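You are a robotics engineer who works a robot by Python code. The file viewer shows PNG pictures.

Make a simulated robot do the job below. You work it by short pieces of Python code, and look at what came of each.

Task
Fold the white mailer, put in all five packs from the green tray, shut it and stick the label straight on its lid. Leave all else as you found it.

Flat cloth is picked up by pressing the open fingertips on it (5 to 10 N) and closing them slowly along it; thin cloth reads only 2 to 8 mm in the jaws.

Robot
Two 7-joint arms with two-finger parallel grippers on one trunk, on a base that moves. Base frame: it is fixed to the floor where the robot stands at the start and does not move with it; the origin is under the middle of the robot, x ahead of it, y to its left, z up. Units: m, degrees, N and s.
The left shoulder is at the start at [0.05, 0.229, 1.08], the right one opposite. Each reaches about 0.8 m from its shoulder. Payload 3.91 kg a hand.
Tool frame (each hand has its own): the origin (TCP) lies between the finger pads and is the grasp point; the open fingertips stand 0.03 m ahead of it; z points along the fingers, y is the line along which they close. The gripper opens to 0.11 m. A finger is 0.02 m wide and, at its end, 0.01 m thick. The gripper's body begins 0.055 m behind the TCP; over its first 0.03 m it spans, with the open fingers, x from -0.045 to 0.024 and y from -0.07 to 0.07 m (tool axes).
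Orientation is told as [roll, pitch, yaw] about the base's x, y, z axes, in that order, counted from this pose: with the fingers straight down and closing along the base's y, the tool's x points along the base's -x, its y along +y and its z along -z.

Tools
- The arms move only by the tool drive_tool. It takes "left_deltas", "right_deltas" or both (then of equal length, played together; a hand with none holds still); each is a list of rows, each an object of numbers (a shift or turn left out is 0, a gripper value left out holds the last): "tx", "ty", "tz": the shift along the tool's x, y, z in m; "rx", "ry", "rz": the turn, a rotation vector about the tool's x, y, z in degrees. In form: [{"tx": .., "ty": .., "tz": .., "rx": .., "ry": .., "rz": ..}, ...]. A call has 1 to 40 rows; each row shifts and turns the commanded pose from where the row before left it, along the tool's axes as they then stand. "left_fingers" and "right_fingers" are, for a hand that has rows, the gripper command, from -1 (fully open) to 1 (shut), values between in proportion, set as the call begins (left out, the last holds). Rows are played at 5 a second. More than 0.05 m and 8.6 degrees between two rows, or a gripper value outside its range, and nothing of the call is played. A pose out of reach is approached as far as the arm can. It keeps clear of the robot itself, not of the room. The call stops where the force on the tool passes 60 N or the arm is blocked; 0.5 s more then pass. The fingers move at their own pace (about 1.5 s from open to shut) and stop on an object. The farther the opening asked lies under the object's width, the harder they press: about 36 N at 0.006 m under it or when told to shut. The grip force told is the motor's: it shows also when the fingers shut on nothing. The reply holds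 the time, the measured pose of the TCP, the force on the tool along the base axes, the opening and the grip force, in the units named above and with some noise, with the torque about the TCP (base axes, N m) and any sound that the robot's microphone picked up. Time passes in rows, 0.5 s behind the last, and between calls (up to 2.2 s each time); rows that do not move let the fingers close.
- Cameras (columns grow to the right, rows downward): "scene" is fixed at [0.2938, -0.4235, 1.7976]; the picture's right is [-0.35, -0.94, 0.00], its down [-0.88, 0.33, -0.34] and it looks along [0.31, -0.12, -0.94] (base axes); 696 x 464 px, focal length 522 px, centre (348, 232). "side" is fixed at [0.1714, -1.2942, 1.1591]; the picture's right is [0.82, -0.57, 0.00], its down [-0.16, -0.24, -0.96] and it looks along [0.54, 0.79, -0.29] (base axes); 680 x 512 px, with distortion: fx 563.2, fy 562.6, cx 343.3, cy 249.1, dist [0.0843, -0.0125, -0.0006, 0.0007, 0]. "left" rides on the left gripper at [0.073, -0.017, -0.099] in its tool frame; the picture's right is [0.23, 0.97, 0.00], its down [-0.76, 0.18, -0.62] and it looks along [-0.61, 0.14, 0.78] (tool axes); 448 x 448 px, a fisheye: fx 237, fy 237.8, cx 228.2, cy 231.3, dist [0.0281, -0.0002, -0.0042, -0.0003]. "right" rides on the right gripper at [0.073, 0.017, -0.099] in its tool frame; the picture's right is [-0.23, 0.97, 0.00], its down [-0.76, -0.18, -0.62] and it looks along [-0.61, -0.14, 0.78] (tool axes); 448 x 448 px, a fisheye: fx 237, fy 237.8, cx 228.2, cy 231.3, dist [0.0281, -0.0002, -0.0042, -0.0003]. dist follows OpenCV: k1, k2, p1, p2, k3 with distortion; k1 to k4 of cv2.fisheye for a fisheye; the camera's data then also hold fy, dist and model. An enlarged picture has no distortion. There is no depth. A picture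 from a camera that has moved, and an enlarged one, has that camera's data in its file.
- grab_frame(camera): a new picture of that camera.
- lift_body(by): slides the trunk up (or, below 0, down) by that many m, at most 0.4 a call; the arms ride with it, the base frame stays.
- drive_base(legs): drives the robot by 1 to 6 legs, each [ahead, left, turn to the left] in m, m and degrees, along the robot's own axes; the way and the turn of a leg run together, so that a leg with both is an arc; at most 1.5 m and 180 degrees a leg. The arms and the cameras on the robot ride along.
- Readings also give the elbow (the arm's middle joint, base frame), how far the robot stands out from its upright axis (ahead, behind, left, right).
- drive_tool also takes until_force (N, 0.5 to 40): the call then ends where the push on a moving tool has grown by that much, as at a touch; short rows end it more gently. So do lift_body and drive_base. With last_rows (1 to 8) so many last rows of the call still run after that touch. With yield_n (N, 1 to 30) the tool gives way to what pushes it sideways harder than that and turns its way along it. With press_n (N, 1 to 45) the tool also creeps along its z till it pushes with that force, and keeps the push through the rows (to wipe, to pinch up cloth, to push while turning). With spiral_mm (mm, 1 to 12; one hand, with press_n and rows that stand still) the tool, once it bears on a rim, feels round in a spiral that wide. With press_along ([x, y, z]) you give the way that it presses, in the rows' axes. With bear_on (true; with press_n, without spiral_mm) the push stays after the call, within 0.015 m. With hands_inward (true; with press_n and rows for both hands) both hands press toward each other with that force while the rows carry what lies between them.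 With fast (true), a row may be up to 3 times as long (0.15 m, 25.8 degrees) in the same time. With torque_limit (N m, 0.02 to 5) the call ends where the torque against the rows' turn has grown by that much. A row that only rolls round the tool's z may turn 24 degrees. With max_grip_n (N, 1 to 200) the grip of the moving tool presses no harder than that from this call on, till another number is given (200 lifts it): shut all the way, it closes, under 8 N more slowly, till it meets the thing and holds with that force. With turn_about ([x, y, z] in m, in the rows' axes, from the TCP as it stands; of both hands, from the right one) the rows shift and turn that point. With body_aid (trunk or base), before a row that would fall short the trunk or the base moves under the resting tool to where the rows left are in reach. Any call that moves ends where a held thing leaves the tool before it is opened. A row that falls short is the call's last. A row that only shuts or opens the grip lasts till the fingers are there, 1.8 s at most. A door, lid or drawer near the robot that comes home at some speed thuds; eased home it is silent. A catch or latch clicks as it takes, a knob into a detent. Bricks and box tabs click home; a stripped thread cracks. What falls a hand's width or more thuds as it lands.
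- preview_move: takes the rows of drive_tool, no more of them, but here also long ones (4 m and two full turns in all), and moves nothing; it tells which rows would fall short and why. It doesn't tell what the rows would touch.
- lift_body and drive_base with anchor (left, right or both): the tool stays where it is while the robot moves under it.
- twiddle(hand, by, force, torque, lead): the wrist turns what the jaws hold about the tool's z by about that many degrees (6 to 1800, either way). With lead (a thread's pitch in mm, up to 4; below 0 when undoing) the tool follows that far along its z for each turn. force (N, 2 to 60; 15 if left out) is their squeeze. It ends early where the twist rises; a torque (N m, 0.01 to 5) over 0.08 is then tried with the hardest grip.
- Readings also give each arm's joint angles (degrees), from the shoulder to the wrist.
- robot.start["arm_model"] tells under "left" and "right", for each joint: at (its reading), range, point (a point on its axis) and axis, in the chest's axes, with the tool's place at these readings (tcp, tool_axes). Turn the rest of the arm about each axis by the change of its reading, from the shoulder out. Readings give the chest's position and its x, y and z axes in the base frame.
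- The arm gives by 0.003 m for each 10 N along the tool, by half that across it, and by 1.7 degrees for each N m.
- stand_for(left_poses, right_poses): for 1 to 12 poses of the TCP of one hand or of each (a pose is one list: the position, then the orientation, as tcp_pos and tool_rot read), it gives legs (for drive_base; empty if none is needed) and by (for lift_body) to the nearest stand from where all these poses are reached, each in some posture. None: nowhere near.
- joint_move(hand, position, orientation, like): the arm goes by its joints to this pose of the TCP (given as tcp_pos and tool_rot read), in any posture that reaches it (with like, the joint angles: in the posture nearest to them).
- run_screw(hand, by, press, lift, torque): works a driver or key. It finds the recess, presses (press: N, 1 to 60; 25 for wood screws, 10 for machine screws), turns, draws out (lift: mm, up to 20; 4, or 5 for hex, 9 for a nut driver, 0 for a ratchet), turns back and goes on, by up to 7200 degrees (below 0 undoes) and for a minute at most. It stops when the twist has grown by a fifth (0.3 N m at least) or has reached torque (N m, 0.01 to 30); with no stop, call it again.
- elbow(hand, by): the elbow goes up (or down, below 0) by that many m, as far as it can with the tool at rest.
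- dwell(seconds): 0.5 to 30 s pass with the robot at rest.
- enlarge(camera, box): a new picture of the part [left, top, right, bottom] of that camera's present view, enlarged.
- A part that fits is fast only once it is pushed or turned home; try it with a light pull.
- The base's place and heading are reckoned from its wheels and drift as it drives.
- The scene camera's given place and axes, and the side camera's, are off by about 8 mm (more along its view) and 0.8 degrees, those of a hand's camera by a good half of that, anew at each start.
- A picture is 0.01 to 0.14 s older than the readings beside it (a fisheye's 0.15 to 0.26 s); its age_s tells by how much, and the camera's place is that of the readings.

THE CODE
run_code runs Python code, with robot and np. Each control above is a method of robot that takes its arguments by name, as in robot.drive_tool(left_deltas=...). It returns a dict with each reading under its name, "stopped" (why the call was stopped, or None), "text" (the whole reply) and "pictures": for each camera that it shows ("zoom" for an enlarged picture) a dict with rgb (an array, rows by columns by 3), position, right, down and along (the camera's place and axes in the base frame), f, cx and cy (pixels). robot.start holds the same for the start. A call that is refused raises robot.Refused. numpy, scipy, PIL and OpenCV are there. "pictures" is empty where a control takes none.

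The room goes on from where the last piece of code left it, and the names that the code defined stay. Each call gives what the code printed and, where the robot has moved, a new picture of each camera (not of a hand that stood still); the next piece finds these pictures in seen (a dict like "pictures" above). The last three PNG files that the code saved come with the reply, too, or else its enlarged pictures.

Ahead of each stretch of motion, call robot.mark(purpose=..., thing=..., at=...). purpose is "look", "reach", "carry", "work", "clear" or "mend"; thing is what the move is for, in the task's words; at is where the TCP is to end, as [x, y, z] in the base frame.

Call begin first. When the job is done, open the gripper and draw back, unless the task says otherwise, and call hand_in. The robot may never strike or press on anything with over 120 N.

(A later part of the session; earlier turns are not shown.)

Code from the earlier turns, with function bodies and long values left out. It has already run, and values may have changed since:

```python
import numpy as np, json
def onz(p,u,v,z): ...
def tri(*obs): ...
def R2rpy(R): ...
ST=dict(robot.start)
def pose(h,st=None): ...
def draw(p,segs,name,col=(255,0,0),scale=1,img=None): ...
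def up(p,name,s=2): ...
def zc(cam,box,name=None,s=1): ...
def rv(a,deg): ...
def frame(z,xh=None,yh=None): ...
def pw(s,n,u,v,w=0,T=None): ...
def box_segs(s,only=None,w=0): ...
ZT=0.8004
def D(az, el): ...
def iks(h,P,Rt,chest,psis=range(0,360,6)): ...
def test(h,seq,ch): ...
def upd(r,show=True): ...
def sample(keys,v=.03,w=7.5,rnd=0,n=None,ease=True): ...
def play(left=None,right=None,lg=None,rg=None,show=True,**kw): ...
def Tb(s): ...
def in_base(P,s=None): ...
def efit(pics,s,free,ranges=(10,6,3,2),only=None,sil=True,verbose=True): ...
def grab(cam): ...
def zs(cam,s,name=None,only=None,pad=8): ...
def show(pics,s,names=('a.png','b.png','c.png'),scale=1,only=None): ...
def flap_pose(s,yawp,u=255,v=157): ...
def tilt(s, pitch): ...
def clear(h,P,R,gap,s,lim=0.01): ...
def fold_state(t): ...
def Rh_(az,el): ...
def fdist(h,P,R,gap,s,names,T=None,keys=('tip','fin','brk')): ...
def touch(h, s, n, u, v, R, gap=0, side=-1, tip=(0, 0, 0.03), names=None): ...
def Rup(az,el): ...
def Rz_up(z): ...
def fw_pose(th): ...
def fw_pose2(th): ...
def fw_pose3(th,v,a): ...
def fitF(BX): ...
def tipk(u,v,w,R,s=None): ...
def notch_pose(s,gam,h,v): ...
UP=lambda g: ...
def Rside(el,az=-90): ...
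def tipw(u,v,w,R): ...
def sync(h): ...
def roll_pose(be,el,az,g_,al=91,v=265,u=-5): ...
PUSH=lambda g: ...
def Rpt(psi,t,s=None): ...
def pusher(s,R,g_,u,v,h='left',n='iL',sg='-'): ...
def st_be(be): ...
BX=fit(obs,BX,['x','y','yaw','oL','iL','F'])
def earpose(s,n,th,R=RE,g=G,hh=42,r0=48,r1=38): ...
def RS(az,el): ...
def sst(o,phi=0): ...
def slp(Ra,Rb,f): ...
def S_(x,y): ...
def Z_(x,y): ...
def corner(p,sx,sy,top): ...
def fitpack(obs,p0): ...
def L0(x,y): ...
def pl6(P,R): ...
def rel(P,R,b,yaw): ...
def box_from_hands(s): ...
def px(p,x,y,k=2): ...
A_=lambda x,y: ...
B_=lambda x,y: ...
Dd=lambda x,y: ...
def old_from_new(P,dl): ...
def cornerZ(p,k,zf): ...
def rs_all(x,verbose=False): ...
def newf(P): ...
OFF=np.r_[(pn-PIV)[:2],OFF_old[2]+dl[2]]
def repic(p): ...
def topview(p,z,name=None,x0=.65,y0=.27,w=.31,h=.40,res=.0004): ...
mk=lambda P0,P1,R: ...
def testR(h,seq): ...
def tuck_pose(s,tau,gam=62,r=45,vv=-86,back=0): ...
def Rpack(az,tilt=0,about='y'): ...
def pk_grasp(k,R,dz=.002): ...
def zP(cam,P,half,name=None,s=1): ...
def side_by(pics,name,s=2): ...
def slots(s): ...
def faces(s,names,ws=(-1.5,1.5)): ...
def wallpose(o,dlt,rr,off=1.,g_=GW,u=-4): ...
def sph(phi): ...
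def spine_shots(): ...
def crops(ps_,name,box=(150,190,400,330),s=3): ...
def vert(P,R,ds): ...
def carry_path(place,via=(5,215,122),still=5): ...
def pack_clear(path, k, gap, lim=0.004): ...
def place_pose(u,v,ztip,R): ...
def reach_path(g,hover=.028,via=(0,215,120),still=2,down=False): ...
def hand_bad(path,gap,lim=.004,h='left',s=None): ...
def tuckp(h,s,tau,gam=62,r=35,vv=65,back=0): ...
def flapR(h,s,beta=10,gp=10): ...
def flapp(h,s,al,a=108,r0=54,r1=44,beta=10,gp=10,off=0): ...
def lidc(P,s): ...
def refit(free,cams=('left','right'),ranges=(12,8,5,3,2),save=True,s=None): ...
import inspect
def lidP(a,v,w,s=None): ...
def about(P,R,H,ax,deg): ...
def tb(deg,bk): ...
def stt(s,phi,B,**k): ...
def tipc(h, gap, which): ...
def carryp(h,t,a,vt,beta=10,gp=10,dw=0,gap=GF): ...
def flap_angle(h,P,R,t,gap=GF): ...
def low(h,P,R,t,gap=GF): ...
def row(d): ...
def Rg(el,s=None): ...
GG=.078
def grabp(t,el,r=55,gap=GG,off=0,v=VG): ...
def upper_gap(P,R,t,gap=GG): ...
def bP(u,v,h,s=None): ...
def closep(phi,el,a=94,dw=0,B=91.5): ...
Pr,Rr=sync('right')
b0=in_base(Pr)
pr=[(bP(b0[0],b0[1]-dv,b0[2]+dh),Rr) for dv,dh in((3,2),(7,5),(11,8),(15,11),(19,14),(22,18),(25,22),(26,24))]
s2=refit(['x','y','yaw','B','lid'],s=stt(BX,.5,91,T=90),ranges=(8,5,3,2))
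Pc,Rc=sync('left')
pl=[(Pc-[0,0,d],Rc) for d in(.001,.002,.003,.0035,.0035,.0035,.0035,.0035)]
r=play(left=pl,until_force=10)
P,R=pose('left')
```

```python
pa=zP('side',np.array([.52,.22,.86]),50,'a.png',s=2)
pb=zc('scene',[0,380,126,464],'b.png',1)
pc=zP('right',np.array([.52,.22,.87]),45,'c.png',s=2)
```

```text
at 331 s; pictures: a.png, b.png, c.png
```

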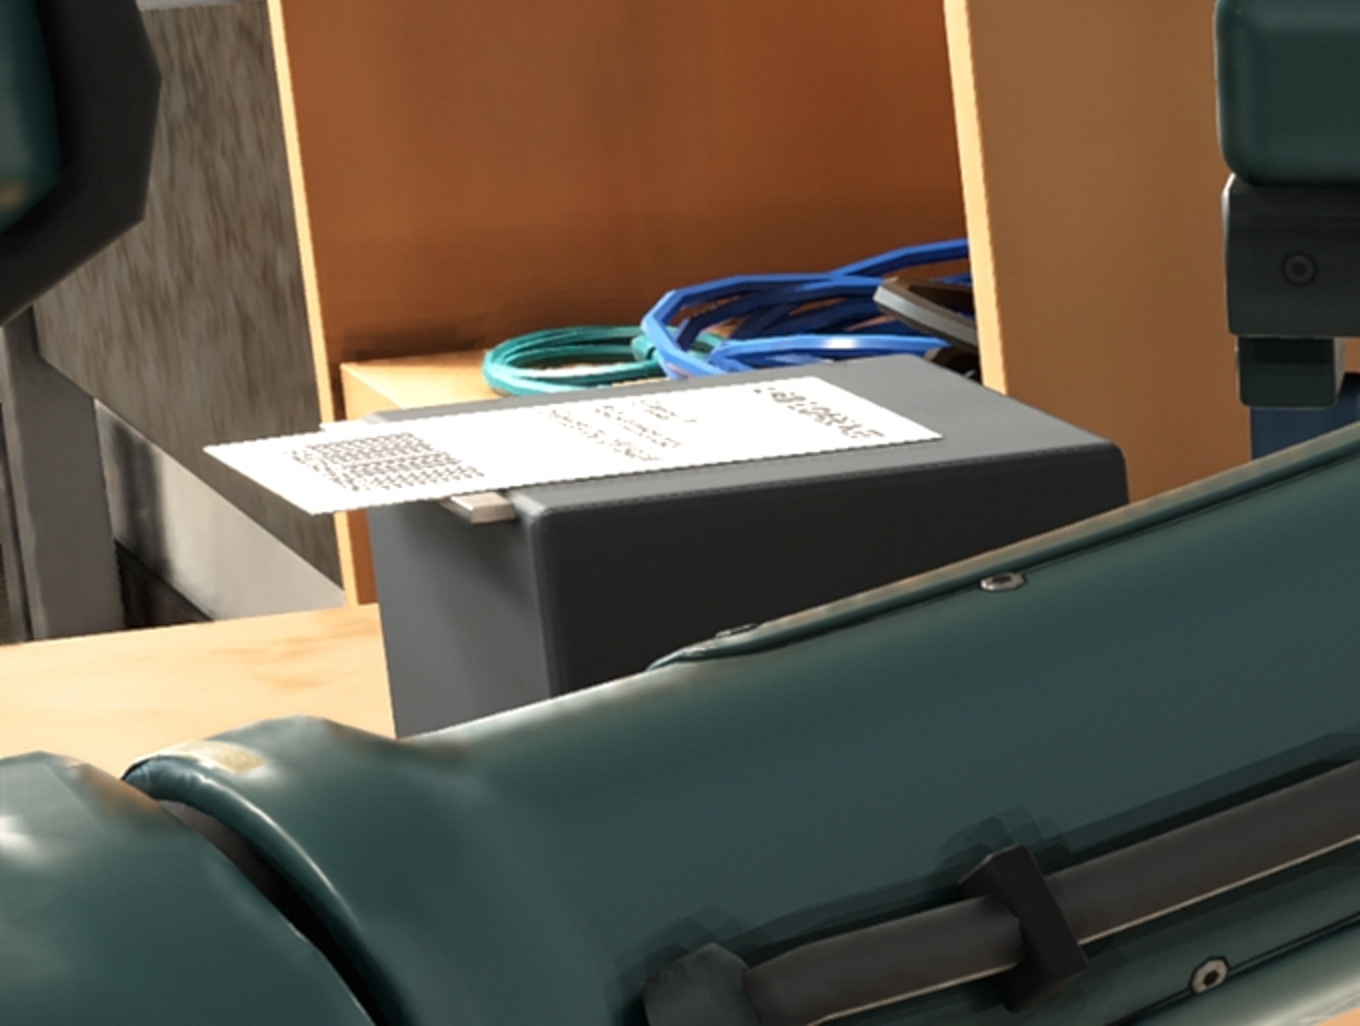

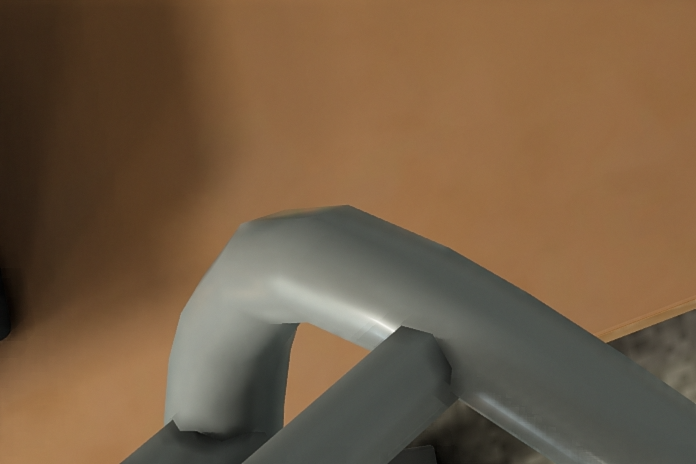

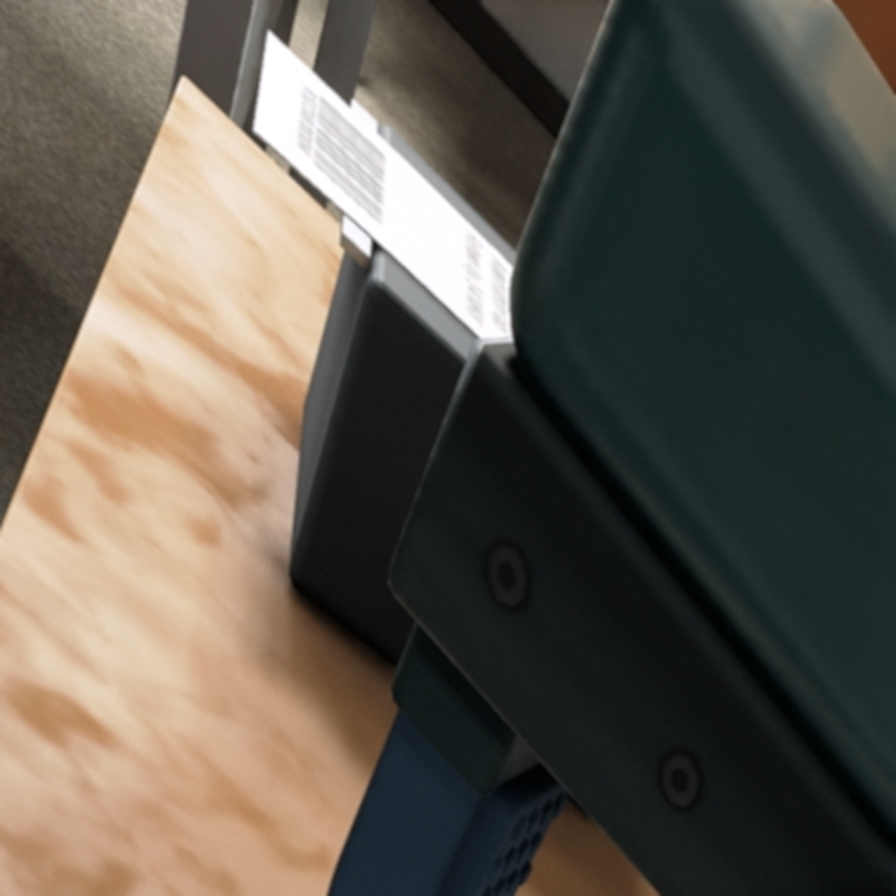

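```python
print('NF',tri(px(pa,313,514),px(pc,253,131)))
print('FF',tri(px(pa,203,448),px(pc,269,30)))
print('plate',tri(px(pa,472,510),px(pc,341,232)))
print('disp top',tri(px(pa,540,512),px(pc,380,285)))
print('disp bottom',onz(*px(pc,293,580),ZT))
print('scene corner',onz(pb,10,325,ZT))
for z in(.872,.877,.882):
    C=[onz(*px(pa,*c_1),z) for c_1 in((313,514),(203,448),(816,376),(944,437))]
    print(z,np.round(C,4)[:,:2].tolist(),[round(np.linalg.norm(C[i]-C[(i+1)%4])*1000,1) for i in range(4)],np.degrees(np.arctan2(*(C[3]-C[0])[[1,0]])),np.degrees(np.arctan2(*(C[1]-C[0])[[1,0]])))
print(ST)
```

```text
: 0.1, 'right_joint angles': [41.2, 62.4, -41.3, 108.6, 133.5, -62.1, 60.9], 'right_elbow': [0.1928, -0.6395, 0.9737], 'trunk travel left (down, up)': [-0.299, 0.204], 'robot x, y, heading': [0.2113, -0.115, -20.3], 'stands out': [0.468, 0.295, 0.321, 0.57], 'chest position': [0.2128, -0.117, 1.0788], 'chest axes': [[0.9383, -0.3457, 0.0002], [0.3457, 0.9383, -0.0001], [-0.0002, 0.0001, 1.0]], 'pictures': {'scene': {'position': array([ 0.2938, -0.4235,  1.7976]), 'right': array([-0.3475, -0.9377,  0.    ]), 'down': array([-0.8834,  0.3274, -0.3352]), 'along': array([ 0.3143, -0.1165, -0.9421]), 'f': 521.8, 'cx': 348.0, 'cy': 232.0, 'age_s': 0.019, 'rgb': array([[[174, 179, 171],
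        [172, 176, 169],
        [171, 177, 169],
        ...,
        [155, 164, 161],
        [157, 167, 163],
        [158, 168, 164]],

       [[172, 177, 169],
        [172, 177, 169],
        [171, 177, 168],
        ...,
        [157, 166, 163],
        [157, 167, 163],
        [159, 168, 165]],

       [[172, 177, 169],
        [173, 178, 170],
        [172, 178, 169],
        ...,
        [156, 164, 162],
        [159, 168, 165],
        [159, 169, 166]],

       ...,

       [[ 44,  69,  67],
        [ 45,  69,  67],
        [ 46,  70,  68],
        ...,
        [ 73,  70,  58],
        [ 75,  73,  61],
        [ 79,  76,  64]],

       [[ 45,  69,  68],
        [ 49,  73,  71],
        [ 51,  74,  72],
        ...,
        [ 85,  82,  69],
        [ 82,  80,  67],
        [ 80,  77,  64]],

       [[ 52,  74,  72],
        [ 52,  74,  73],
        [ 49,  72,  70],
        ...,
        [ 90,  87,  74],
        [ 91,  89,  75],
        [ 95,  93,  79]]], shape=(464, 696, 3), dtype=uint8)}, 'right': {'position': array([ 0.2928, -0.4273,  1.1205]), 'right': array([0.2277, 0.9737, 0.0017]), 'down': array([ 0.7619, -0.1792,  0.6224]), 'along': array([ 0.6064, -0.1404, -0.7826]), 'f': 237.0, 'cx': 228.2, 'cy': 231.3, 'fy': 237.8, 'dist': array([ 0.0281, -0.0002, -0.0042, -0.0003]), 'model': 'fisheye', 'age_s': 0.216, 'rgb': array([[[0, 0, 0],
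        [0, 0, 0],
        [0, 0, 0],
        ...,
        [0, 1, 0],
        [1, 1, 0],
        [1, 1, 0]],

       [[0, 0, 0],
        [0, 0, 0],
        [0, 0, 0],
        ...,
        [0, 1, 0],
        [0, 1, 0],
        [1, 1, 1]],

       [[0, 0, 0],
        [0, 0, 0],
        [0, 0, 0],
        ...,
        [0, 0, 0],
        [0, 0, 0],
        [1, 1, 1]],

       ...,

       [[0, 0, 0],
        [1, 1, 1],
        [2, 1, 2],
        ...,
        [0, 0, 0],
        [0, 0, 0],
        [1, 0, 0]],

       [[0, 0, 0],
        [0, 0, 0],
        [0, 0, 0],
        ...,
        [1, 0, 0],
        [0, 0, 0],
        [0, 0, 0]],

       [[0, 0, 0],
        [0, 0, 0],
        [0, 0, 0],
        ...,
        [0, 0, 0],
        [0, 0, 1],
        [0, 0, 0]]], shape=(448, 448, 3), dtype=uint8)}, 'left': {'position': array([ 0.337 , -0.0869,  1.0966]), 'right': array([-0.2286,  0.9735, -0.0005]), 'down': array([0.7614, 0.1791, 0.6231]), 'along': array([ 0.6067,  0.142 , -0.7821]), 'f': 237.0, 'cx': 228.2, 'cy': 231.3, 'fy': 237.8, 'dist': array([ 0.0281, -0.0002, -0.0042, -0.0003]), 'model': 'fisheye', 'age_s': 0.244, 'rgb': array([[[0, 0, 0],
        [1, 1, 1],
        [0, 0, 0],
        ...,
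        [0, 0, 0],
        [0, 0, 0],
        [1, 2, 1]],

       [[1, 0, 0],
        [1, 1, 0],
        [0, 1, 0],
        ...,
        [0, 0, 1],
        [0, 0, 1],
        [0, 1, 1]],

       [[0, 1, 0],
        [1, 2, 1],
        [0, 1, 0],
        ...,
        [0, 0, 1],
        [0, 0, 1],
        [0, 0, 0]],

       ...,

       [[1, 1, 2],
        [0, 0, 0],
        [0, 0, 0],
        ...,
        [0, 1, 0],
        [1, 2, 1],
        [1, 1, 1]],

       [[0, 0, 1],
        [0, 0, 0],
        [1, 1, 0],
        ...,
        [1, 1, 0],
        [1, 1, 0],
        [0, 0, 0]],

       [[0, 0, 0],
        [0, 0, 0],
        [0, 0, 0],
        ...,
        [0, 0, 0],
        [0, 0, 0],
        [2, 2, 2]]], shape=(448, 448, 3), dtype=uint8)}, 'side': {'position': array([ 0.1714, -1.2942,  1.1591]), 'right': array([ 0.8234, -0.5674,  0.    ]), 'down': array([-0.1648, -0.2391, -0.9569]), 'along': array([ 0.543 ,  0.788 , -0.2904]), 'f': 563.2, 'cx': 343.3, 'cy': 249.1, 'fy': 562.6, 'dist': array([ 0.0843, -0.0125, -0.0006,  0.0007,  0.    ]), 'model': 'radial', 'age_s': 0.024, 'rgb': array([[[176, 174, 171],
        [150, 149, 146],
        [ 88,  89,  85],
        ...,
        [197, 203, 196],
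        [197, 202, 195],
        [198, 204, 196]],

       [[ 91,  91,  89],
        [ 86,  87,  84],
        [ 67,  68,  65],
        ...,
        [199, 204, 197],
        [198, 204, 197],
        [198, 204, 197]],

       [[ 32,  35,  32],
        [ 35,  38,  35],
        [ 34,  37,  34],
        ...,
        [198, 203, 197],
        [198, 203, 197],
        [198, 204, 197]],

       ...,

       [[ 20,  28,  26],
        [ 19,  28,  25],
        [ 19,  27,  25],
        ...,
        [ 99, 100,  92],
        [ 99, 100,  92],
        [100, 101,  93]],

       [[ 21,  30,  27],
        [ 20,  28,  25],
        [ 19,  27,  25],
        ...,
        [100, 101,  93],
        [ 98, 100,  91],
        [ 98, 100,  92]],

       [[ 20,  28,  26],
        [ 20,  28,  25],
        [ 20,  27,  25],
        ...,
        [101, 100,  93],
        [100, 100,  93],
        [ 99, 101,  93]]], shape=(512, 680, 3), dtype=uint8)}}, 'arm_model': {'left': {'at': [98.66, 1.97, -80.23, 83.77, -82.34, 100.84, -96.73], 'range': [[-66.0, 170.0], [-23.0, 147.0], [-147.0, 147.0], [2.0, 144.0], [-164.0, 164.0], [-115.0, 115.0], [-172.0, 172.0]], 'point': [[0.05, 0.1646, 0.0], [0.05, 0.229, 0.0], [0.1419, 0.2322, 0.014], [0.3564, 0.22, 0.0501], [0.3871, 0.1292, 0.0708], [0.4106, -0.0698, 0.1092], [0.4106, -0.0698, 0.0542]], 'axis': [[0.0, -1.0, 0.0], [-0.1506, 0.0, 0.9886], [-0.988, -0.0344, -0.1505], [0.1542, -0.1695, -0.9734], [-0.1152, 0.9754, -0.1881], [0.9931, 0.1172, -0.0001], [0.0001, 0.0001, 1.0]], 'slides': [False, False, False, False, False, False, False], 'tcp': [0.4106, -0.0698, -0.0808], 'tool_axes': [[-1.0, -0.0001, 0.0001], [-0.0001, 1.0, -0.0001], [-0.0001, -0.0001, -1.0]]}, 'right': {'at': [-4.08, 109.64, 13.05, 104.53, 111.16, -93.1, 18.06], 'range': [[-66.0, 170.0], [-23.0, 147.0],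 [-147.0, 147.0], [2.0, 144.0], [-164.0, 164.0], [-115.0, 115.0], [-172.0, 172.0]], 'point': [[0.05, -0.1646, 0.0], [0.05, -0.229, 0.0], [0.0522, -0.3166, 0.0312], [0.0771, -0.5194, 0.1068], [0.1737, -0.5076, 0.1192], [0.3673, -0.4444, 0.1302], [0.3673, -0.4444, 0.0752]], 'axis': [[0.0, -1.0, 0.0], [-0.9975, 0.0, 0.0711], [0.0239, -0.9418, 0.3353], [-0.1599, 0.3275, 0.9312], [0.9493, 0.3098, 0.0541], [0.3102, -0.9507, 0.0], [0.0001, 0.0, -1.0]], 'slides': [False, False, False, False, False, False, False], 'tcp': [0.3674, -0.4444, -0.0598], 'tool_axes': [[-1.0, -0.0003, -0.0001], [-0.0003, 1.0, 0.0], [0.0001, 0.0, -1.0]]}}, "right joints allow a turn about the tool's z of": [120.0, -250.0], 'stopped in row 9 (right hand)': "the force on the tool changed by as much as was asked; the commanded pose now lies on the row's line, as far along as the tool got", "left joints allow a turn about the tool's z of": [170.0, -220.0], 'left_mean force': [1.33, -0.1, 5.64], 'right_mean force': [0.04, 0.11, -0.17], 'right_still pressing with': 10, 'stopped in row 6 (left hand)': "the force on the tool changed by as much as was asked; the commanded pose now lies on the row's line, as far along as the tool got", 'stopped in row 16 (left hand)': "the force on the tool changed by as much as was asked; the commanded pose now lies on the row's line, as far along as the tool got", 'stops so far': '1, the hardest at 62 N', 'stopped in row 14 (right hand)': 'the force on the tool passed its limit at 62 N (the readings are from after the stop); the commanded pose is now the measured one', 'heard': 'click, click', 'stopped in row 7 (left hand)': 'the held thing left the tool; the commanded pose is now the measured one'}
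at 331 s; pictures: none, as the robot has not moved
```

```python
print('NF',tri(px(pa,313,514),px(pc,253,131)))
print('FF',tri(px(pa,203,448),px(pc,269,30)))
print('plate',tri(px(pa,472,510),px(pc,341,232)))
print('disp top',tri(px(pa,540,512),px(pc,380,285)))
print('disp bottom',onz(*px(pc,293,580),ZT))
print('scene corner',onz(pb,10,325,ZT))
for z in(.872,.877,.882):
    C=[onz(*px(pa,*c_1),z) for c_1 in((313,514),(203,448),(816,376),(944,437))]
    print(z,np.round(C,4)[:,:2].tolist(),[round(float(np.linalg.norm(C[i]-C[(i+1)%4]))*1000,1) for i in range(4)],np.degrees(np.arctan2(*(C[3]-C[0])[[1,0]])),np.degrees(np.arctan2(*(C[1]-C[0])[[1,0]])))
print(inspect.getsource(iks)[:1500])
```

```text
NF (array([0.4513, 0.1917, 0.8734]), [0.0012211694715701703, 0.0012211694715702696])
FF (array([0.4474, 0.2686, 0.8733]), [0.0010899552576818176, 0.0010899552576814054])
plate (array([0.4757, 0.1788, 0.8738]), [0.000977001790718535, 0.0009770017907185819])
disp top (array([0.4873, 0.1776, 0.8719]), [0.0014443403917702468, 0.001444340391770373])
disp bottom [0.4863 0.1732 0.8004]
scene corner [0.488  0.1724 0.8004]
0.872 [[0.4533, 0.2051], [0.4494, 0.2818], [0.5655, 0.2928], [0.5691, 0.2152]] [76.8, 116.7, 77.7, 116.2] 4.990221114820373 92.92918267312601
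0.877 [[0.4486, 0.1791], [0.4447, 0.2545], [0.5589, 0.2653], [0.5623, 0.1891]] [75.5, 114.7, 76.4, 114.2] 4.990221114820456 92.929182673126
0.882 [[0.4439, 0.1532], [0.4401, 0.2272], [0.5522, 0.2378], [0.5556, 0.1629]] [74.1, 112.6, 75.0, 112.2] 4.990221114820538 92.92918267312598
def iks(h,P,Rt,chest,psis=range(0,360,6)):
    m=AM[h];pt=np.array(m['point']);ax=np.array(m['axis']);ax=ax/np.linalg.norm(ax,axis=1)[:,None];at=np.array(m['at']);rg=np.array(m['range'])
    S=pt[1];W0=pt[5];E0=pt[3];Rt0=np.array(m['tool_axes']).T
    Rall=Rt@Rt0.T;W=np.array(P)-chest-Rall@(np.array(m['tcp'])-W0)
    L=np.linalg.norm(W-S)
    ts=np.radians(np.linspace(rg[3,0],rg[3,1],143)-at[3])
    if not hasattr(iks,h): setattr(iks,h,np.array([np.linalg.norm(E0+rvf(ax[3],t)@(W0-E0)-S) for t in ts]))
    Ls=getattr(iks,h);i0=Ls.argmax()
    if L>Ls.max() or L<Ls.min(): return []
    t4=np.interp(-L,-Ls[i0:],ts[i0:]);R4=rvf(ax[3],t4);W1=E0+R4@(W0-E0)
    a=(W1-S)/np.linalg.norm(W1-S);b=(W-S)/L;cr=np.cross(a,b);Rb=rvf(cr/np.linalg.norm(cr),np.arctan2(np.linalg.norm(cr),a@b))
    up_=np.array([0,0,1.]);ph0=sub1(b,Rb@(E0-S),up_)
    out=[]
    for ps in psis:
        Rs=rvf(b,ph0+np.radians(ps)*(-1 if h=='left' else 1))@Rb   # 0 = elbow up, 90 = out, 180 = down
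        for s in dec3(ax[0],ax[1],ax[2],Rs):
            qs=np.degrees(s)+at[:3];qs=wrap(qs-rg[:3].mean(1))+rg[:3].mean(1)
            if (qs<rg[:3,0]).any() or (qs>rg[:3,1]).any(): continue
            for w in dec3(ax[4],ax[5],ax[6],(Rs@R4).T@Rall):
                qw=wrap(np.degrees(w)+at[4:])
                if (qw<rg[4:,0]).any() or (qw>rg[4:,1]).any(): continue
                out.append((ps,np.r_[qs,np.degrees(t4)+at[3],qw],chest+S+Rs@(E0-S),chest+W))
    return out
at 331 s; pictures: none, as the robot has not moved
```

```python
LB=dict(P=np.array([.4494,.2302,.874]),yaw=4.0)   # middle of the label's front edge
def Rh(az,el,cam): # flat hand, closing vertically; cam=+1: camera on the left
    return frame(D(az,el),xh=D(az+90*cam,0))
def labposes(cam):
    R=Rh(LB['yaw'],0,cam);G=LB['P']+R[:,2]*(.02-.03)
    Rp=Rh(BX['yaw'],10,cam);far=bP(59.5,0,82.5);Pp=far-Rp[:,2]*(.094+.03)
    return [('pre',G-R[:,2]*.045,R),('grasp',G,R),('lift',G+[-.01,0,.05],R),('mid',(G+Pp)/2+[0,0,.07],slp(R,Rp,.5)),('over',Pp+[0,0,.03],Rp),('place',Pp,Rp),('back',Pp-Rp[:,2]*.06,Rp)]
def Rpin(el=65,az=90,roll=0):
    return rv([0,0,1],BX['yaw'])@frame(D(az,el),xh=D(az+90,0))@rv([0,0,1],roll)
for cam in(1,-1):
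    L=labposes(cam)
    print(cam,robot.stand_for(left_poses=[list(map(float,np.r_[P,R2rpy(R)])) for n,P,R in L]))
for b,hd in(((.05,-.06),-20.3),((.0,-.04),-20.3),((.02,-.06),-10),((0,-.06),0)):
    for cam in(1,-1):
        print('stand',b,hd,'cam',cam)
        test('left',[(n,*rel(P,R,b,hd)) for n,P,R in labposes(cam) if n in('pre','grasp','mid','place')],[0,0,1.078])
```

```text
1 {'stopped': None, 'text': 'legs: [[-0.15, 0.0, 0.0]]\nby: 0.1', 'legs': [[-0.15, 0.0, 0.0]], 'by': 0.1, 'pictures': {}}
-1 {'stopped': None, 'text': 'legs: [[-0.225, -0.15, 0.0]]\nby: 0.0', 'legs': [[-0.225, -0.15, 0.0]], 'by': 0.0, 'pictures': {}}
stand (0.05, -0.06) -20.3 cam 1
pre      | none | none
grasp    | q6+ [[12, 30], [102, 114], [132, 150]] [-64, 20, 21, 143, 102, 30, -162] | q6- [[12, 30], [102, 150]] [-64, 20, 21, 143, -78, -30, 18]
mid      | none | none
place    | q6+ [[30, 48], [120, 180]] [51, 19, -77, 111, 156, 85, 168] | q6- [[30, 180]] [72, 20, -98, 111, -11, -91, 7]
stand (0.05, -0.06) -20.3 cam -1
pre      | none | none
grasp    | q6+ [[12, 30], [102, 150]] [-64, 20, 21, 143, 102, 30, 18] | q6- [[12, 30], [102, 114], [132, 150]] [-64, 20, 21, 143, -78, -30, -162]
mid      | none | none
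place    | q6+ [[30, 48], [108, 180]] [62, 20, -88, 111, 162, 89, -2] | q6- [[30, 90], [120, 180]] [77, 19, -103, 111, -8, -92, -168]
stand (0.0, -0.04) -20.3 cam 1
pre      | none | none
grasp    | q6+ [[30, 48], [72, 102], [132, 150], [162, 174]] [-57, 47, 11, 140, 116, 54, -166] | q6- [[30, 48], [72, 174]] [-57, 47, 11, 140, -64, -54, 14]
mid      | q6+ [[108, 180]] [47, 53, -72, 141, 155, 94, 172] | q6- [[54, 180]] [65, 54, -91, 141, -20, -99, 2]
place    | q6+ [[30, 42], [120, 180]] [53, 17, -74, 100, 159, 76, 168] | q6- [[30, 180]] [72, 18, -95, 100, -10, -81, 6]
stand (0.0, -0.04) -20.3 cam -1
pre      | none | none
grasp    | q6+ [[30, 48], [72, 150], [162, 174]] [-57, 47, 11, 140, 116, 54, 14] | q6- [[30, 48], [72, 102], [132, 174]] [-57, 47, 11, 140, -64, -54, -166]
mid      | q6+ [[90, 180]] [65, 54, -91, 141, 160, 99, 2] | q6- [[54, 84], [108, 180]] [84, 52, -110, 141, -14, -102, -167]
place    | q6+ [[30, 42], [114, 180]] [58, 18, -79, 100, 161, 78, -8] | q6- [[30, 90], [120, 180]] [77, 18, -101, 100, -7, -82, -169]
stand (0.02, -0.06) -10 cam 1
pre      | q6+ [[54, 108], [132, 144], [156, 174]] [-56, 50, 4, 143, 110, 51, -165] | q6- [[54, 174]] [-56, 50, 4, 143, -70, -51, 15]
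grasp    | q6+ [[60, 102], [126, 150], [168, 180]] [-45, 59, -1, 138, 120, 56, -166] | q6- [[60, 180]] [-45, 59, -1, 138, -60, -56, 14]
mid      | q6+ [[108, 180]] [54, 45, -79, 138, 157, 91, 171] | q6- [[42, 180]] [70, 46, -95, 138, -19, -95, 2]
place    | q6+ [[24, 42], [120, 180]] [55, 9, -78, 98, 159, 73, 168] | q6- [[24, 180]] [73, 9, -98, 98, -10, -78, 6]
stand (0.02, -0.06) -10 cam -1
pre      | q6+ [[54, 144], [156, 174]] [-56, 50, 4, 143, 110, 51, 15] | q6- [[54, 108], [132, 174]] [-56, 50, 4, 143, -70, -51, -165]
grasp    | q6+ [[60, 150], [168, 180]] [-45, 59, -1, 138, 120, 56, 14] | q6- [[60, 102], [126, 180]] [-45, 59, -1, 138, -60, -56, -166]
mid      | q6+ [[90, 180]] [70, 46, -95, 138, 161, 95, 2] | q6- [[42, 84], [108, 180]] [85, 43, -110, 138, -14, -98, -167]
place    | q6+ [[24, 42], [114, 180]] [59, 9, -83, 98, 162, 75, -8] | q6- [[24, 90], [120, 180]] [77, 8, -102, 98, -7, -79, -170]
stand (0, -0.06) 0 cam 1
pre      | q6+ [[60, 102], [132, 156], [174, 180]] [167, 112, 145, 137, 123, 62, -167] | q6- [[60, 180]] [167, 112, 145, 137, -57, -62, 13]
grasp    | q6+ [[60, 102], [126, 156], [180, 180]] [5, 68, -46, 131, 129, 61, -167] | q6- [[60, 180]] [5, 68, -46, 131, -51, -61, 13]
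mid      | q6+ [[108, 180]] [60, 34, -82, 127, 161, 81, 171] | q6- [[36, 180]] [73, 35, -95, 127, -15, -85, 2]
place    | q6+ [[36, 36], [114, 180]] [62, -2, -85, 85, 164, 64, 172] | q6- [[36, 180]] [73, -2, -98, 85, -9, -67, 5]
stand (0, -0.06) 0 cam -1
pre      | q6+ [[60, 156], [174, 180]] [167, 112, 145, 137, 123, 62, 13] | q6- [[60, 102], [132, 180]] [167, 112, 145, 137, -57, -62, -167]
grasp    | q6+ [[60, 156], [180, 180]] [6, 68, -46, 131, 129, 61, 13] | q6- [[60, 102], [126, 180]] [6, 68, -46, 131, -51, -61, -167]
mid      | q6+ [[102, 180]] [66, 35, -88, 127, 163, 83, -3] | q6- [[36, 84], [108, 180]] [85, 33, -107, 127, -11, -87, -168]
place    | q6+ [[36, 36], [114, 180]] [62, -2, -85, 85, 164, 64, -8] | q6- [[36, 90], [114, 180]] [77, -3, -102, 85, -6, -67, -171]
at 331 s; pictures: scene, side
```

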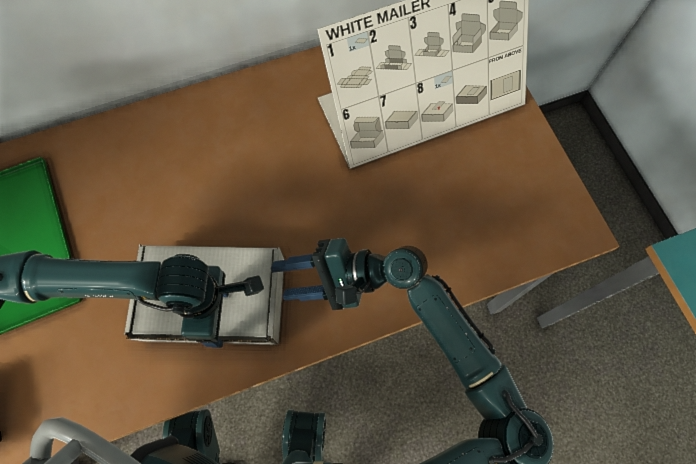

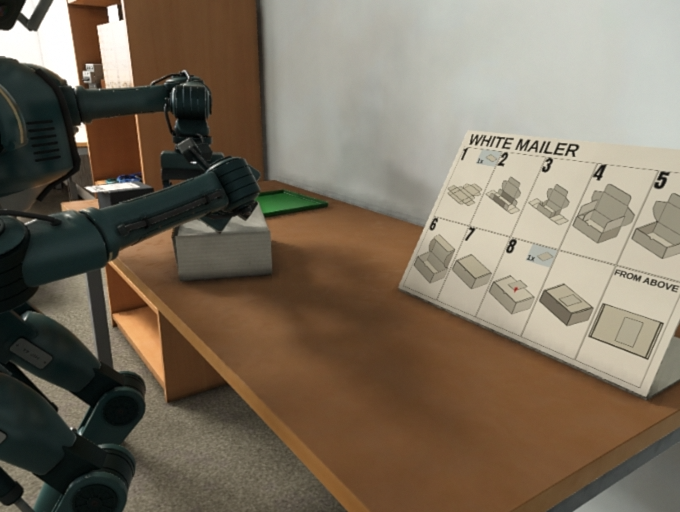

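```python
Pc,Rc=sync('left')
pl=sample([(Pc,Rc),(Pc+[0,0,.11],Rc)],v=.03)
robot.mark(purpose='clear',thing='mailer lid',at=[round(float(x),3) for x in pl[-1][0]])
r=play(left=pl)
a=zs('side',BX,'a.png',only=['base','oR','F','B','lid'],pad=8)
b=grab('right');up(b,'b.png',2)
for b_,hd in(((0,-.10),0),((.02,-.11),4)):
    print('stand',b_,hd)
    test('left',[(n,*rel(P,R,b_,hd)) for n,P,R in labposes(1)],[0,0,1.078])
    seq=[('now',*pose('right'))]
    for el in(90,75):
        R=rv([0,0,1],BX['yaw'])@frame(D(0,el),xh=[-1,0,0])
        for u in(48,-45): seq.append((f'{el}/{u}',bP(u,0,83)-R[:,2]*.03,R))
    test('right',[(n,*rel(P,R,b_,hd)) for n,P,R in seq],[0,0,1.078])
print(iks.left.max(),iks.left.min())
```

```text
t 333.3 stopped: None
  left [0.5409, -0.263, 1.0227] [3.6, 0.1, 68.9] F [0.2, -0.2, 0.5] M [-0.01, 0.0, -0.02] gap 0.0779 0.1 q [104.4, 11.4, -81.1, 98.1, -70.5, 99.3, -1.3]
  right [0.5428, -0.4101, 0.9513] [65.8, 35.8, -33.8] F [-0.9, 0.0, -0.4] M [-0.02, 0.01, -0.02] gap 0.0488 0.0 q [41.2, 62.4, -41.3, 108.6, 133.5, -62.1, 60.9]
  > left joints allow a turn about the tool's z of: [170.0, -230.0]
  > stops so far: 1, the hardest at 62 N
  err left [ 2.7  2.  -1.7] 0.6
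stand (0, -0.1) 0
pre      | q6+ [[60, 102], [126, 138], [156, 180]] [-35, 63, -8, 135, 121, 49, -164] | q6- [[60, 180]] [-35, 63, -8, 135, -59, -49, 15]
grasp    | q6+ [[60, 102], [126, 144], [162, 180]] [-16, 67, -21, 129, 128, 50, -164] | q6- [[60, 180]] [-16, 67, -21, 129, -52, -50, 16]
lift     | q6+ [[18, 96], [114, 132], [162, 180]] [-24, 70, -7, 137, 138, 51, -171] | q6- [[18, 180]] [-24, 70, -7, 137, -42, -51, 9]
mid      | q6+ [[108, 180]] [56, 42, -77, 131, 161, 76, 170] | q6- [[42, 180]] [70, 43, -92, 131, -16, -79, 1]
over     | q6+ [[24, 36], [126, 180]] [54, 3, -72, 95, 164, 64, 158] | q6- [[24, 180]] [76, 5, -95, 95, -6, -68, 2]
place    | q6+ [[24, 24], [114, 180]] [60, 5, -84, 92, 164, 64, 170] | q6- [[24, 180]] [73, 5, -97, 92, -10, -67, 4]
back     | q6+ [[24, 30], [114, 180]] [59, 10, -86, 107, 163, 74, 170] | q6- [[24, 180]] [74, 9, -99, 107, -10, -78, 4]
now      | q6+ [[42, 180]] [67, 66, -68, 76, -30, 63, -134] | q6- [[18, 54], [84, 180]] [67, 66, -68, 76, 150, -63, 46]
90/48    | q6+ [[36, 162]] [91, 9, -84, 30, -95, 94, -137] | q6- [[36, 180]] [91, 9, -84, 30, 85, -94, 43]
90/-45   | q6+ [[36, 126]] [89, 24, -83, 71, -93, 96, -112] | q6- [[36, 126]] [89, 24, -83, 71, 87, -96, 68]
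75/48    | q6+ [[36, 156]] [89, 21, -83, 60, -107, 87, -120] | q6- [[36, 180]] [89, 21, -83, 60, 73, -87, 60]
75/-45   | q6+ [[36, 132]] [87, 28, -83, 87, -107, 93, -101] | q6- [[36, 132]] [87, 28, -83, 87, 73, -93, 79]
stand (0.02, -0.11) 4
pre      | q6+ [[60, 102], [126, 138], [156, 180]] [-32, 64, -10, 135, 120, 46, -164] | q6- [[60, 180]] [-32, 64, -10, 135, -60, -46, 16]
grasp    | q6+ [[60, 102], [126, 138], [162, 180]] [-11, 67, -26, 129, 127, 48, -164] | q6- [[60, 180]] [-11, 67, -26, 129, -53, -48, 16]
lift     | q6+ [[18, 60], [72, 96], [114, 132], [162, 180]] [-20, 71, -12, 137, 138, 48, -171] | q6- [[18, 60], [72, 180]] [-20, 71, -12, 137, -42, -48, 9]
mid      | q6+ [[108, 174]] [57, 41, -79, 132, 161, 75, 170] | q6- [[42, 180]] [71, 41, -94, 132, -17, -79, 1]
over     | q6+ [[24, 30], [126, 180]] [54, 1, -75, 96, 164, 65, 157] | q6- [[24, 180]] [76, 3, -96, 96, -6, -69, 2]
place    | q6+ [[114, 180]] [60, 3, -86, 94, 164, 65, 170] | q6- [[30, 180]] [73, 3, -99, 94, -10, -68, 4]
back     | q6+ [[30, 30], [114, 180]] [59, 7, -88, 108, 163, 75, 169] | q6- [[30, 180]] [74, 6, -100, 108, -10, -78, 4]
now      | q6+ [[12, 12], [48, 180]] [49, 75, -51, 87, -31, 60, -132] | q6- [[12, 54], [84, 180]] [49, 75, -51, 87, 149, -60, 48]
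90/48    | q6+ [[36, 144]] [90, 23, -83, 53, -94, 95, -125] | q6- [[36, 144]] [90, 23, -83, 53, 86, -95, 55]
90/-45   | q6+ [[36, 120]] [88, 32, -82, 83, -92, 96, -104] | q6- [[36, 120]] [88, 32, -82, 83, 88, -96, 76]
75/48    | q6+ [[36, 156]] [88, 30, -83, 73, -107, 90, -112] | q6- [[36, 156]] [88, 30, -83, 73, 73, -90, 68]
75/-45   | q6+ [[36, 126]] [87, 35, -82, 96, -107, 95, -95] | q6- [[36, 126]] [87, 35, -82, 96, 73, -95, 85]
0.6112837095999836 0.22673347155097795
at 333 s; pictures: scene, left, side, a.png, b.png
```

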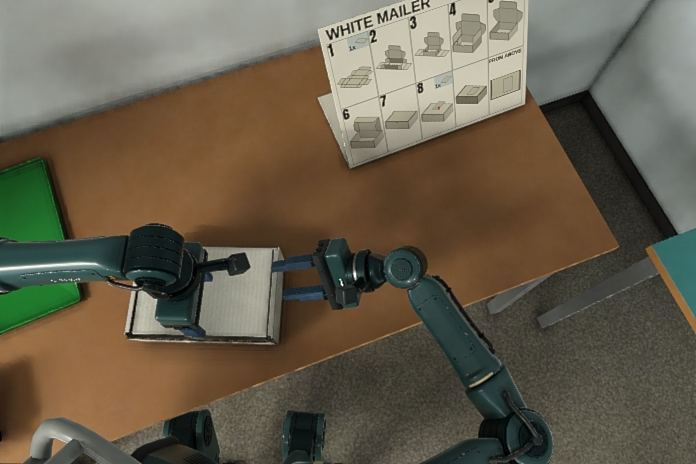

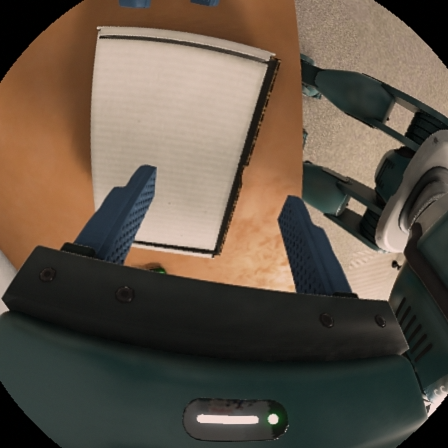

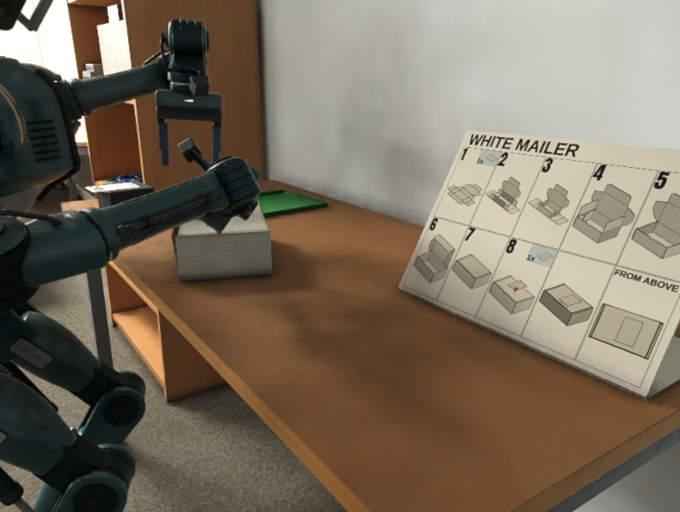

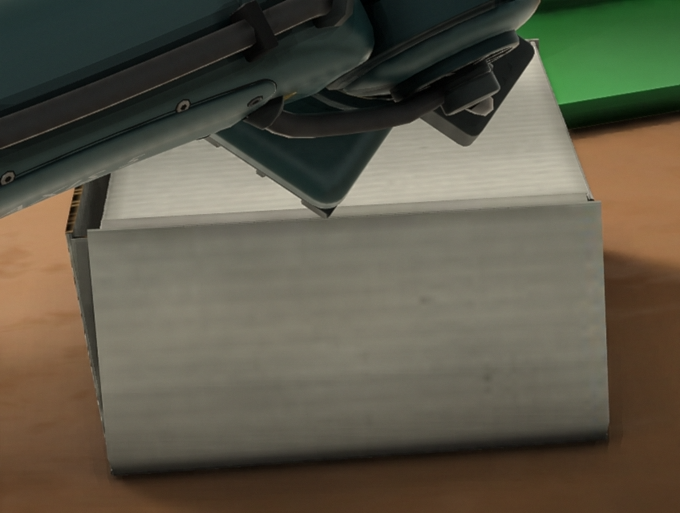

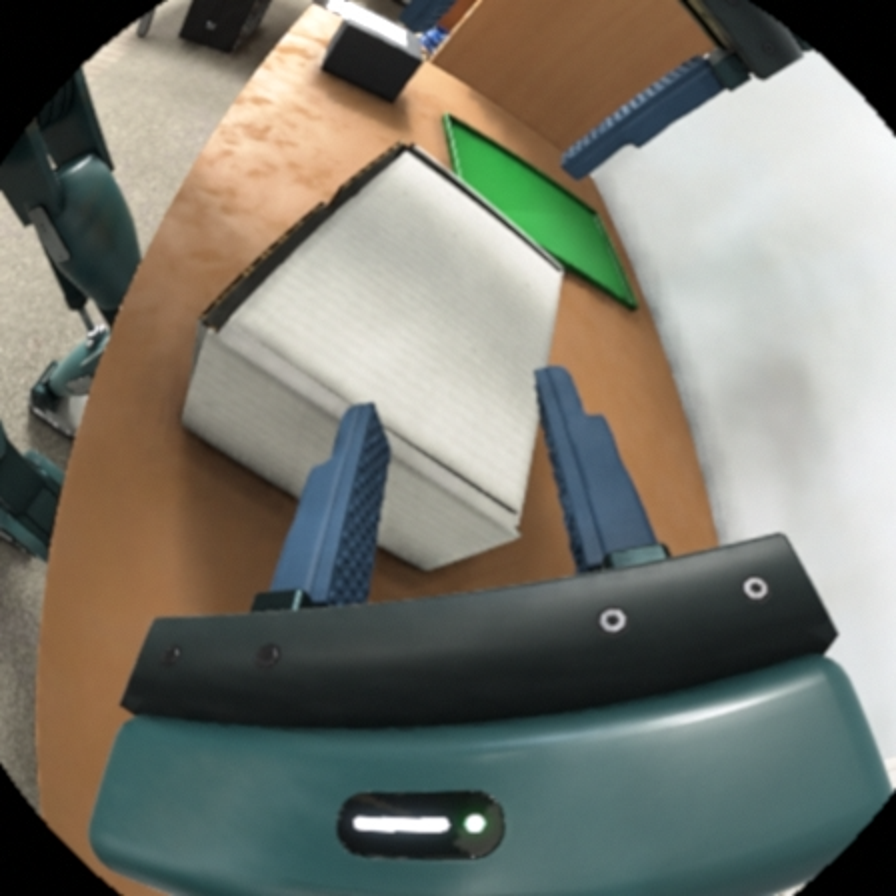

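```python
BX.update(B=90.5,lid=90.5,T=91)
def fits(s=None,rg=(6,4,3,2),cams=('left','right')):
    s=s or BX;o={}
    o['fix']=efit([zs('scene',s,pad=15),zs('side',s,pad=15)],s,['x','y','yaw'],ranges=rg)
    for c_1 in cams: o[c_1]=efit([grab(c_1)],s,['x','y','yaw'],ranges=rg)
    return o
REF=fits();OFF_REF=OFF.copy()
ps=zs('scene',BX,pad=15);draw(ps,box_segs(REF['fix'],['lid','sL','sR','F','B','base']),'a.png',scale=2)
print(pose('right')[0],ST['right_elbow'])
```

```text
{'x': (0.6003, 0.2), 'y': (-0.2504, 0.2), 'yaw': (-21.6, 0.1)} n 296 med 0.79
{'x': (0.6011, 0.3), 'y': (-0.2508, 0.2), 'yaw': (-21.4, 0.2)} n 102 med 0.53
{'x': (0.6005, 0.2), 'y': (-0.2507, 0.4), 'yaw': (-21.3, 0.1)} n 193 med 1.43
[ 0.5428 -0.4101  0.9513] [0.1928, -0.6395, 0.9737]
at 333 s; pictures: a.png
```

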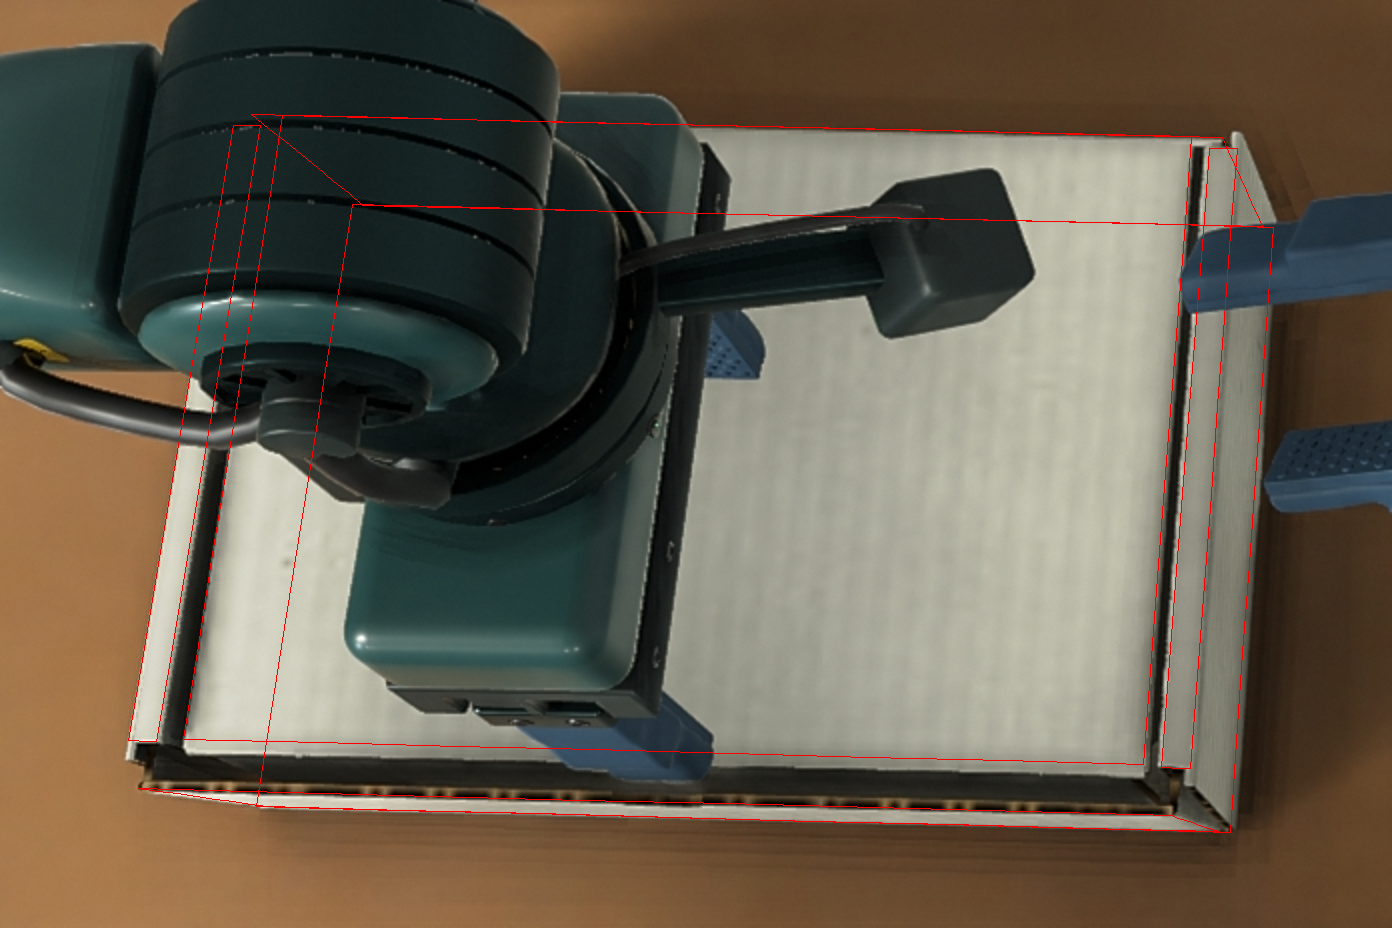

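```python
x0_,y0_,h0_=ST['robot x, y, heading'];tx_,ty_,th_=.015,-.11,4.
d=rv([0,0,1],-h0_)@np.array([tx_-x0_,ty_-y0_,0]);dth=th_-h0_
leg=rv([0,0,1],-dth/2)@d*(np.radians(dth/2)/np.sin(np.radians(dth/2)))
print(leg,dth)
robot.mark(purpose='reach',thing='label on the dispenser',at=[.44,.23,.874])
r=upd(robot.drive_base(legs=[[float(leg[0]),float(leg[1]),float(dth)]],anchor='right'))
print(r['text'])
sync('left');sync('right')
NEW=fits(rg=(16,10,6,4,3,2))
```

```text
[-0.1965 -0.0231  0.    ] 24.3
t 337.9 stopped: None
  left [0.3737, -0.1061, 1.0239] [3.7, 0.1, 93.9] F [0.3, 0.7, 0.0] M [-0.03, -0.01, -0.01] gap 0.0779 0.1 q [104.3, 11.5, -81.2, 98.1, -70.6, 99.2, -1.3]
  right [0.5443, -0.4049, 0.9513] [65.8, 35.9, -32.5] F [0.2, 0.2, 0.6] M [-0.01, 0.01, -0.02] gap 0.0488 0.0 q [38.6, 69.9, -34.7, 85.0, 140.1, -64.2, 53.2]
  > stops so far: 1, the hardest at 62 N
t: 337.9
left_tcp_pos: [0.3737, -0.1061, 1.0239]
left_tool_rot: [3.7, 0.1, 93.9]
left_contact_force: [0.3, 0.7, 0.0]
left_moment: [-0.03, -0.01, -0.01]
left_finger_gap: 0.0779
left_grip_force: 0.1
left_joint angles: [104.3, 11.5, -81.2, 98.1, -70.6, 99.2, -1.3]
left_elbow: [0.3368, 0.1877, 1.159]
right_tcp_pos: [0.5443, -0.4049, 0.9513]
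right_tool_rot: [65.8, 35.9, -32.5]
right_contact_force: [0.2, 0.2, 0.6]
right_moment: [-0.01, 0.01, -0.02]
right_finger_gap: 0.0488
right_grip_force: 0.0
right_joint angles: [38.6, 69.9, -34.7, 85.0, 140.1, -64.2, 53.2]
right_elbow: [0.1931, -0.6167, 0.9997]
trunk travel left (down, up): [-0.3, 0.203]
robot x, y, heading: [0.0129, -0.1112, 5.0]
stands out: [0.545, 0.295, 0.324, 0.577]
chest position: [0.0133, -0.1145, 1.0792]
chest axes: [[0.9963, 0.0857, -0.0001], [-0.0857, 0.9963, -0.0001], [0.0001, 0.0001, 1.0]]
stops so far: 1, the hardest at 62 N
{'x': (0.6001, 0.1), 'y': (-0.2504, 0.2), 'yaw': (-21.7, 0.1)} n 390 med 0.98
{'x': (0.5935, 0.8), 'y': (-0.2609, 0.3), 'yaw': (-20.7, 0.5)} n 87 med 1.44
{'x': (0.598, 0.3), 'y': (-0.2654, 0.7), 'yaw': (-21.2, 0.1)} n 163 med 0.89
at 338 s; pictures: scene, right, left, side, 578_zoom.png, 579_zoom.png
```

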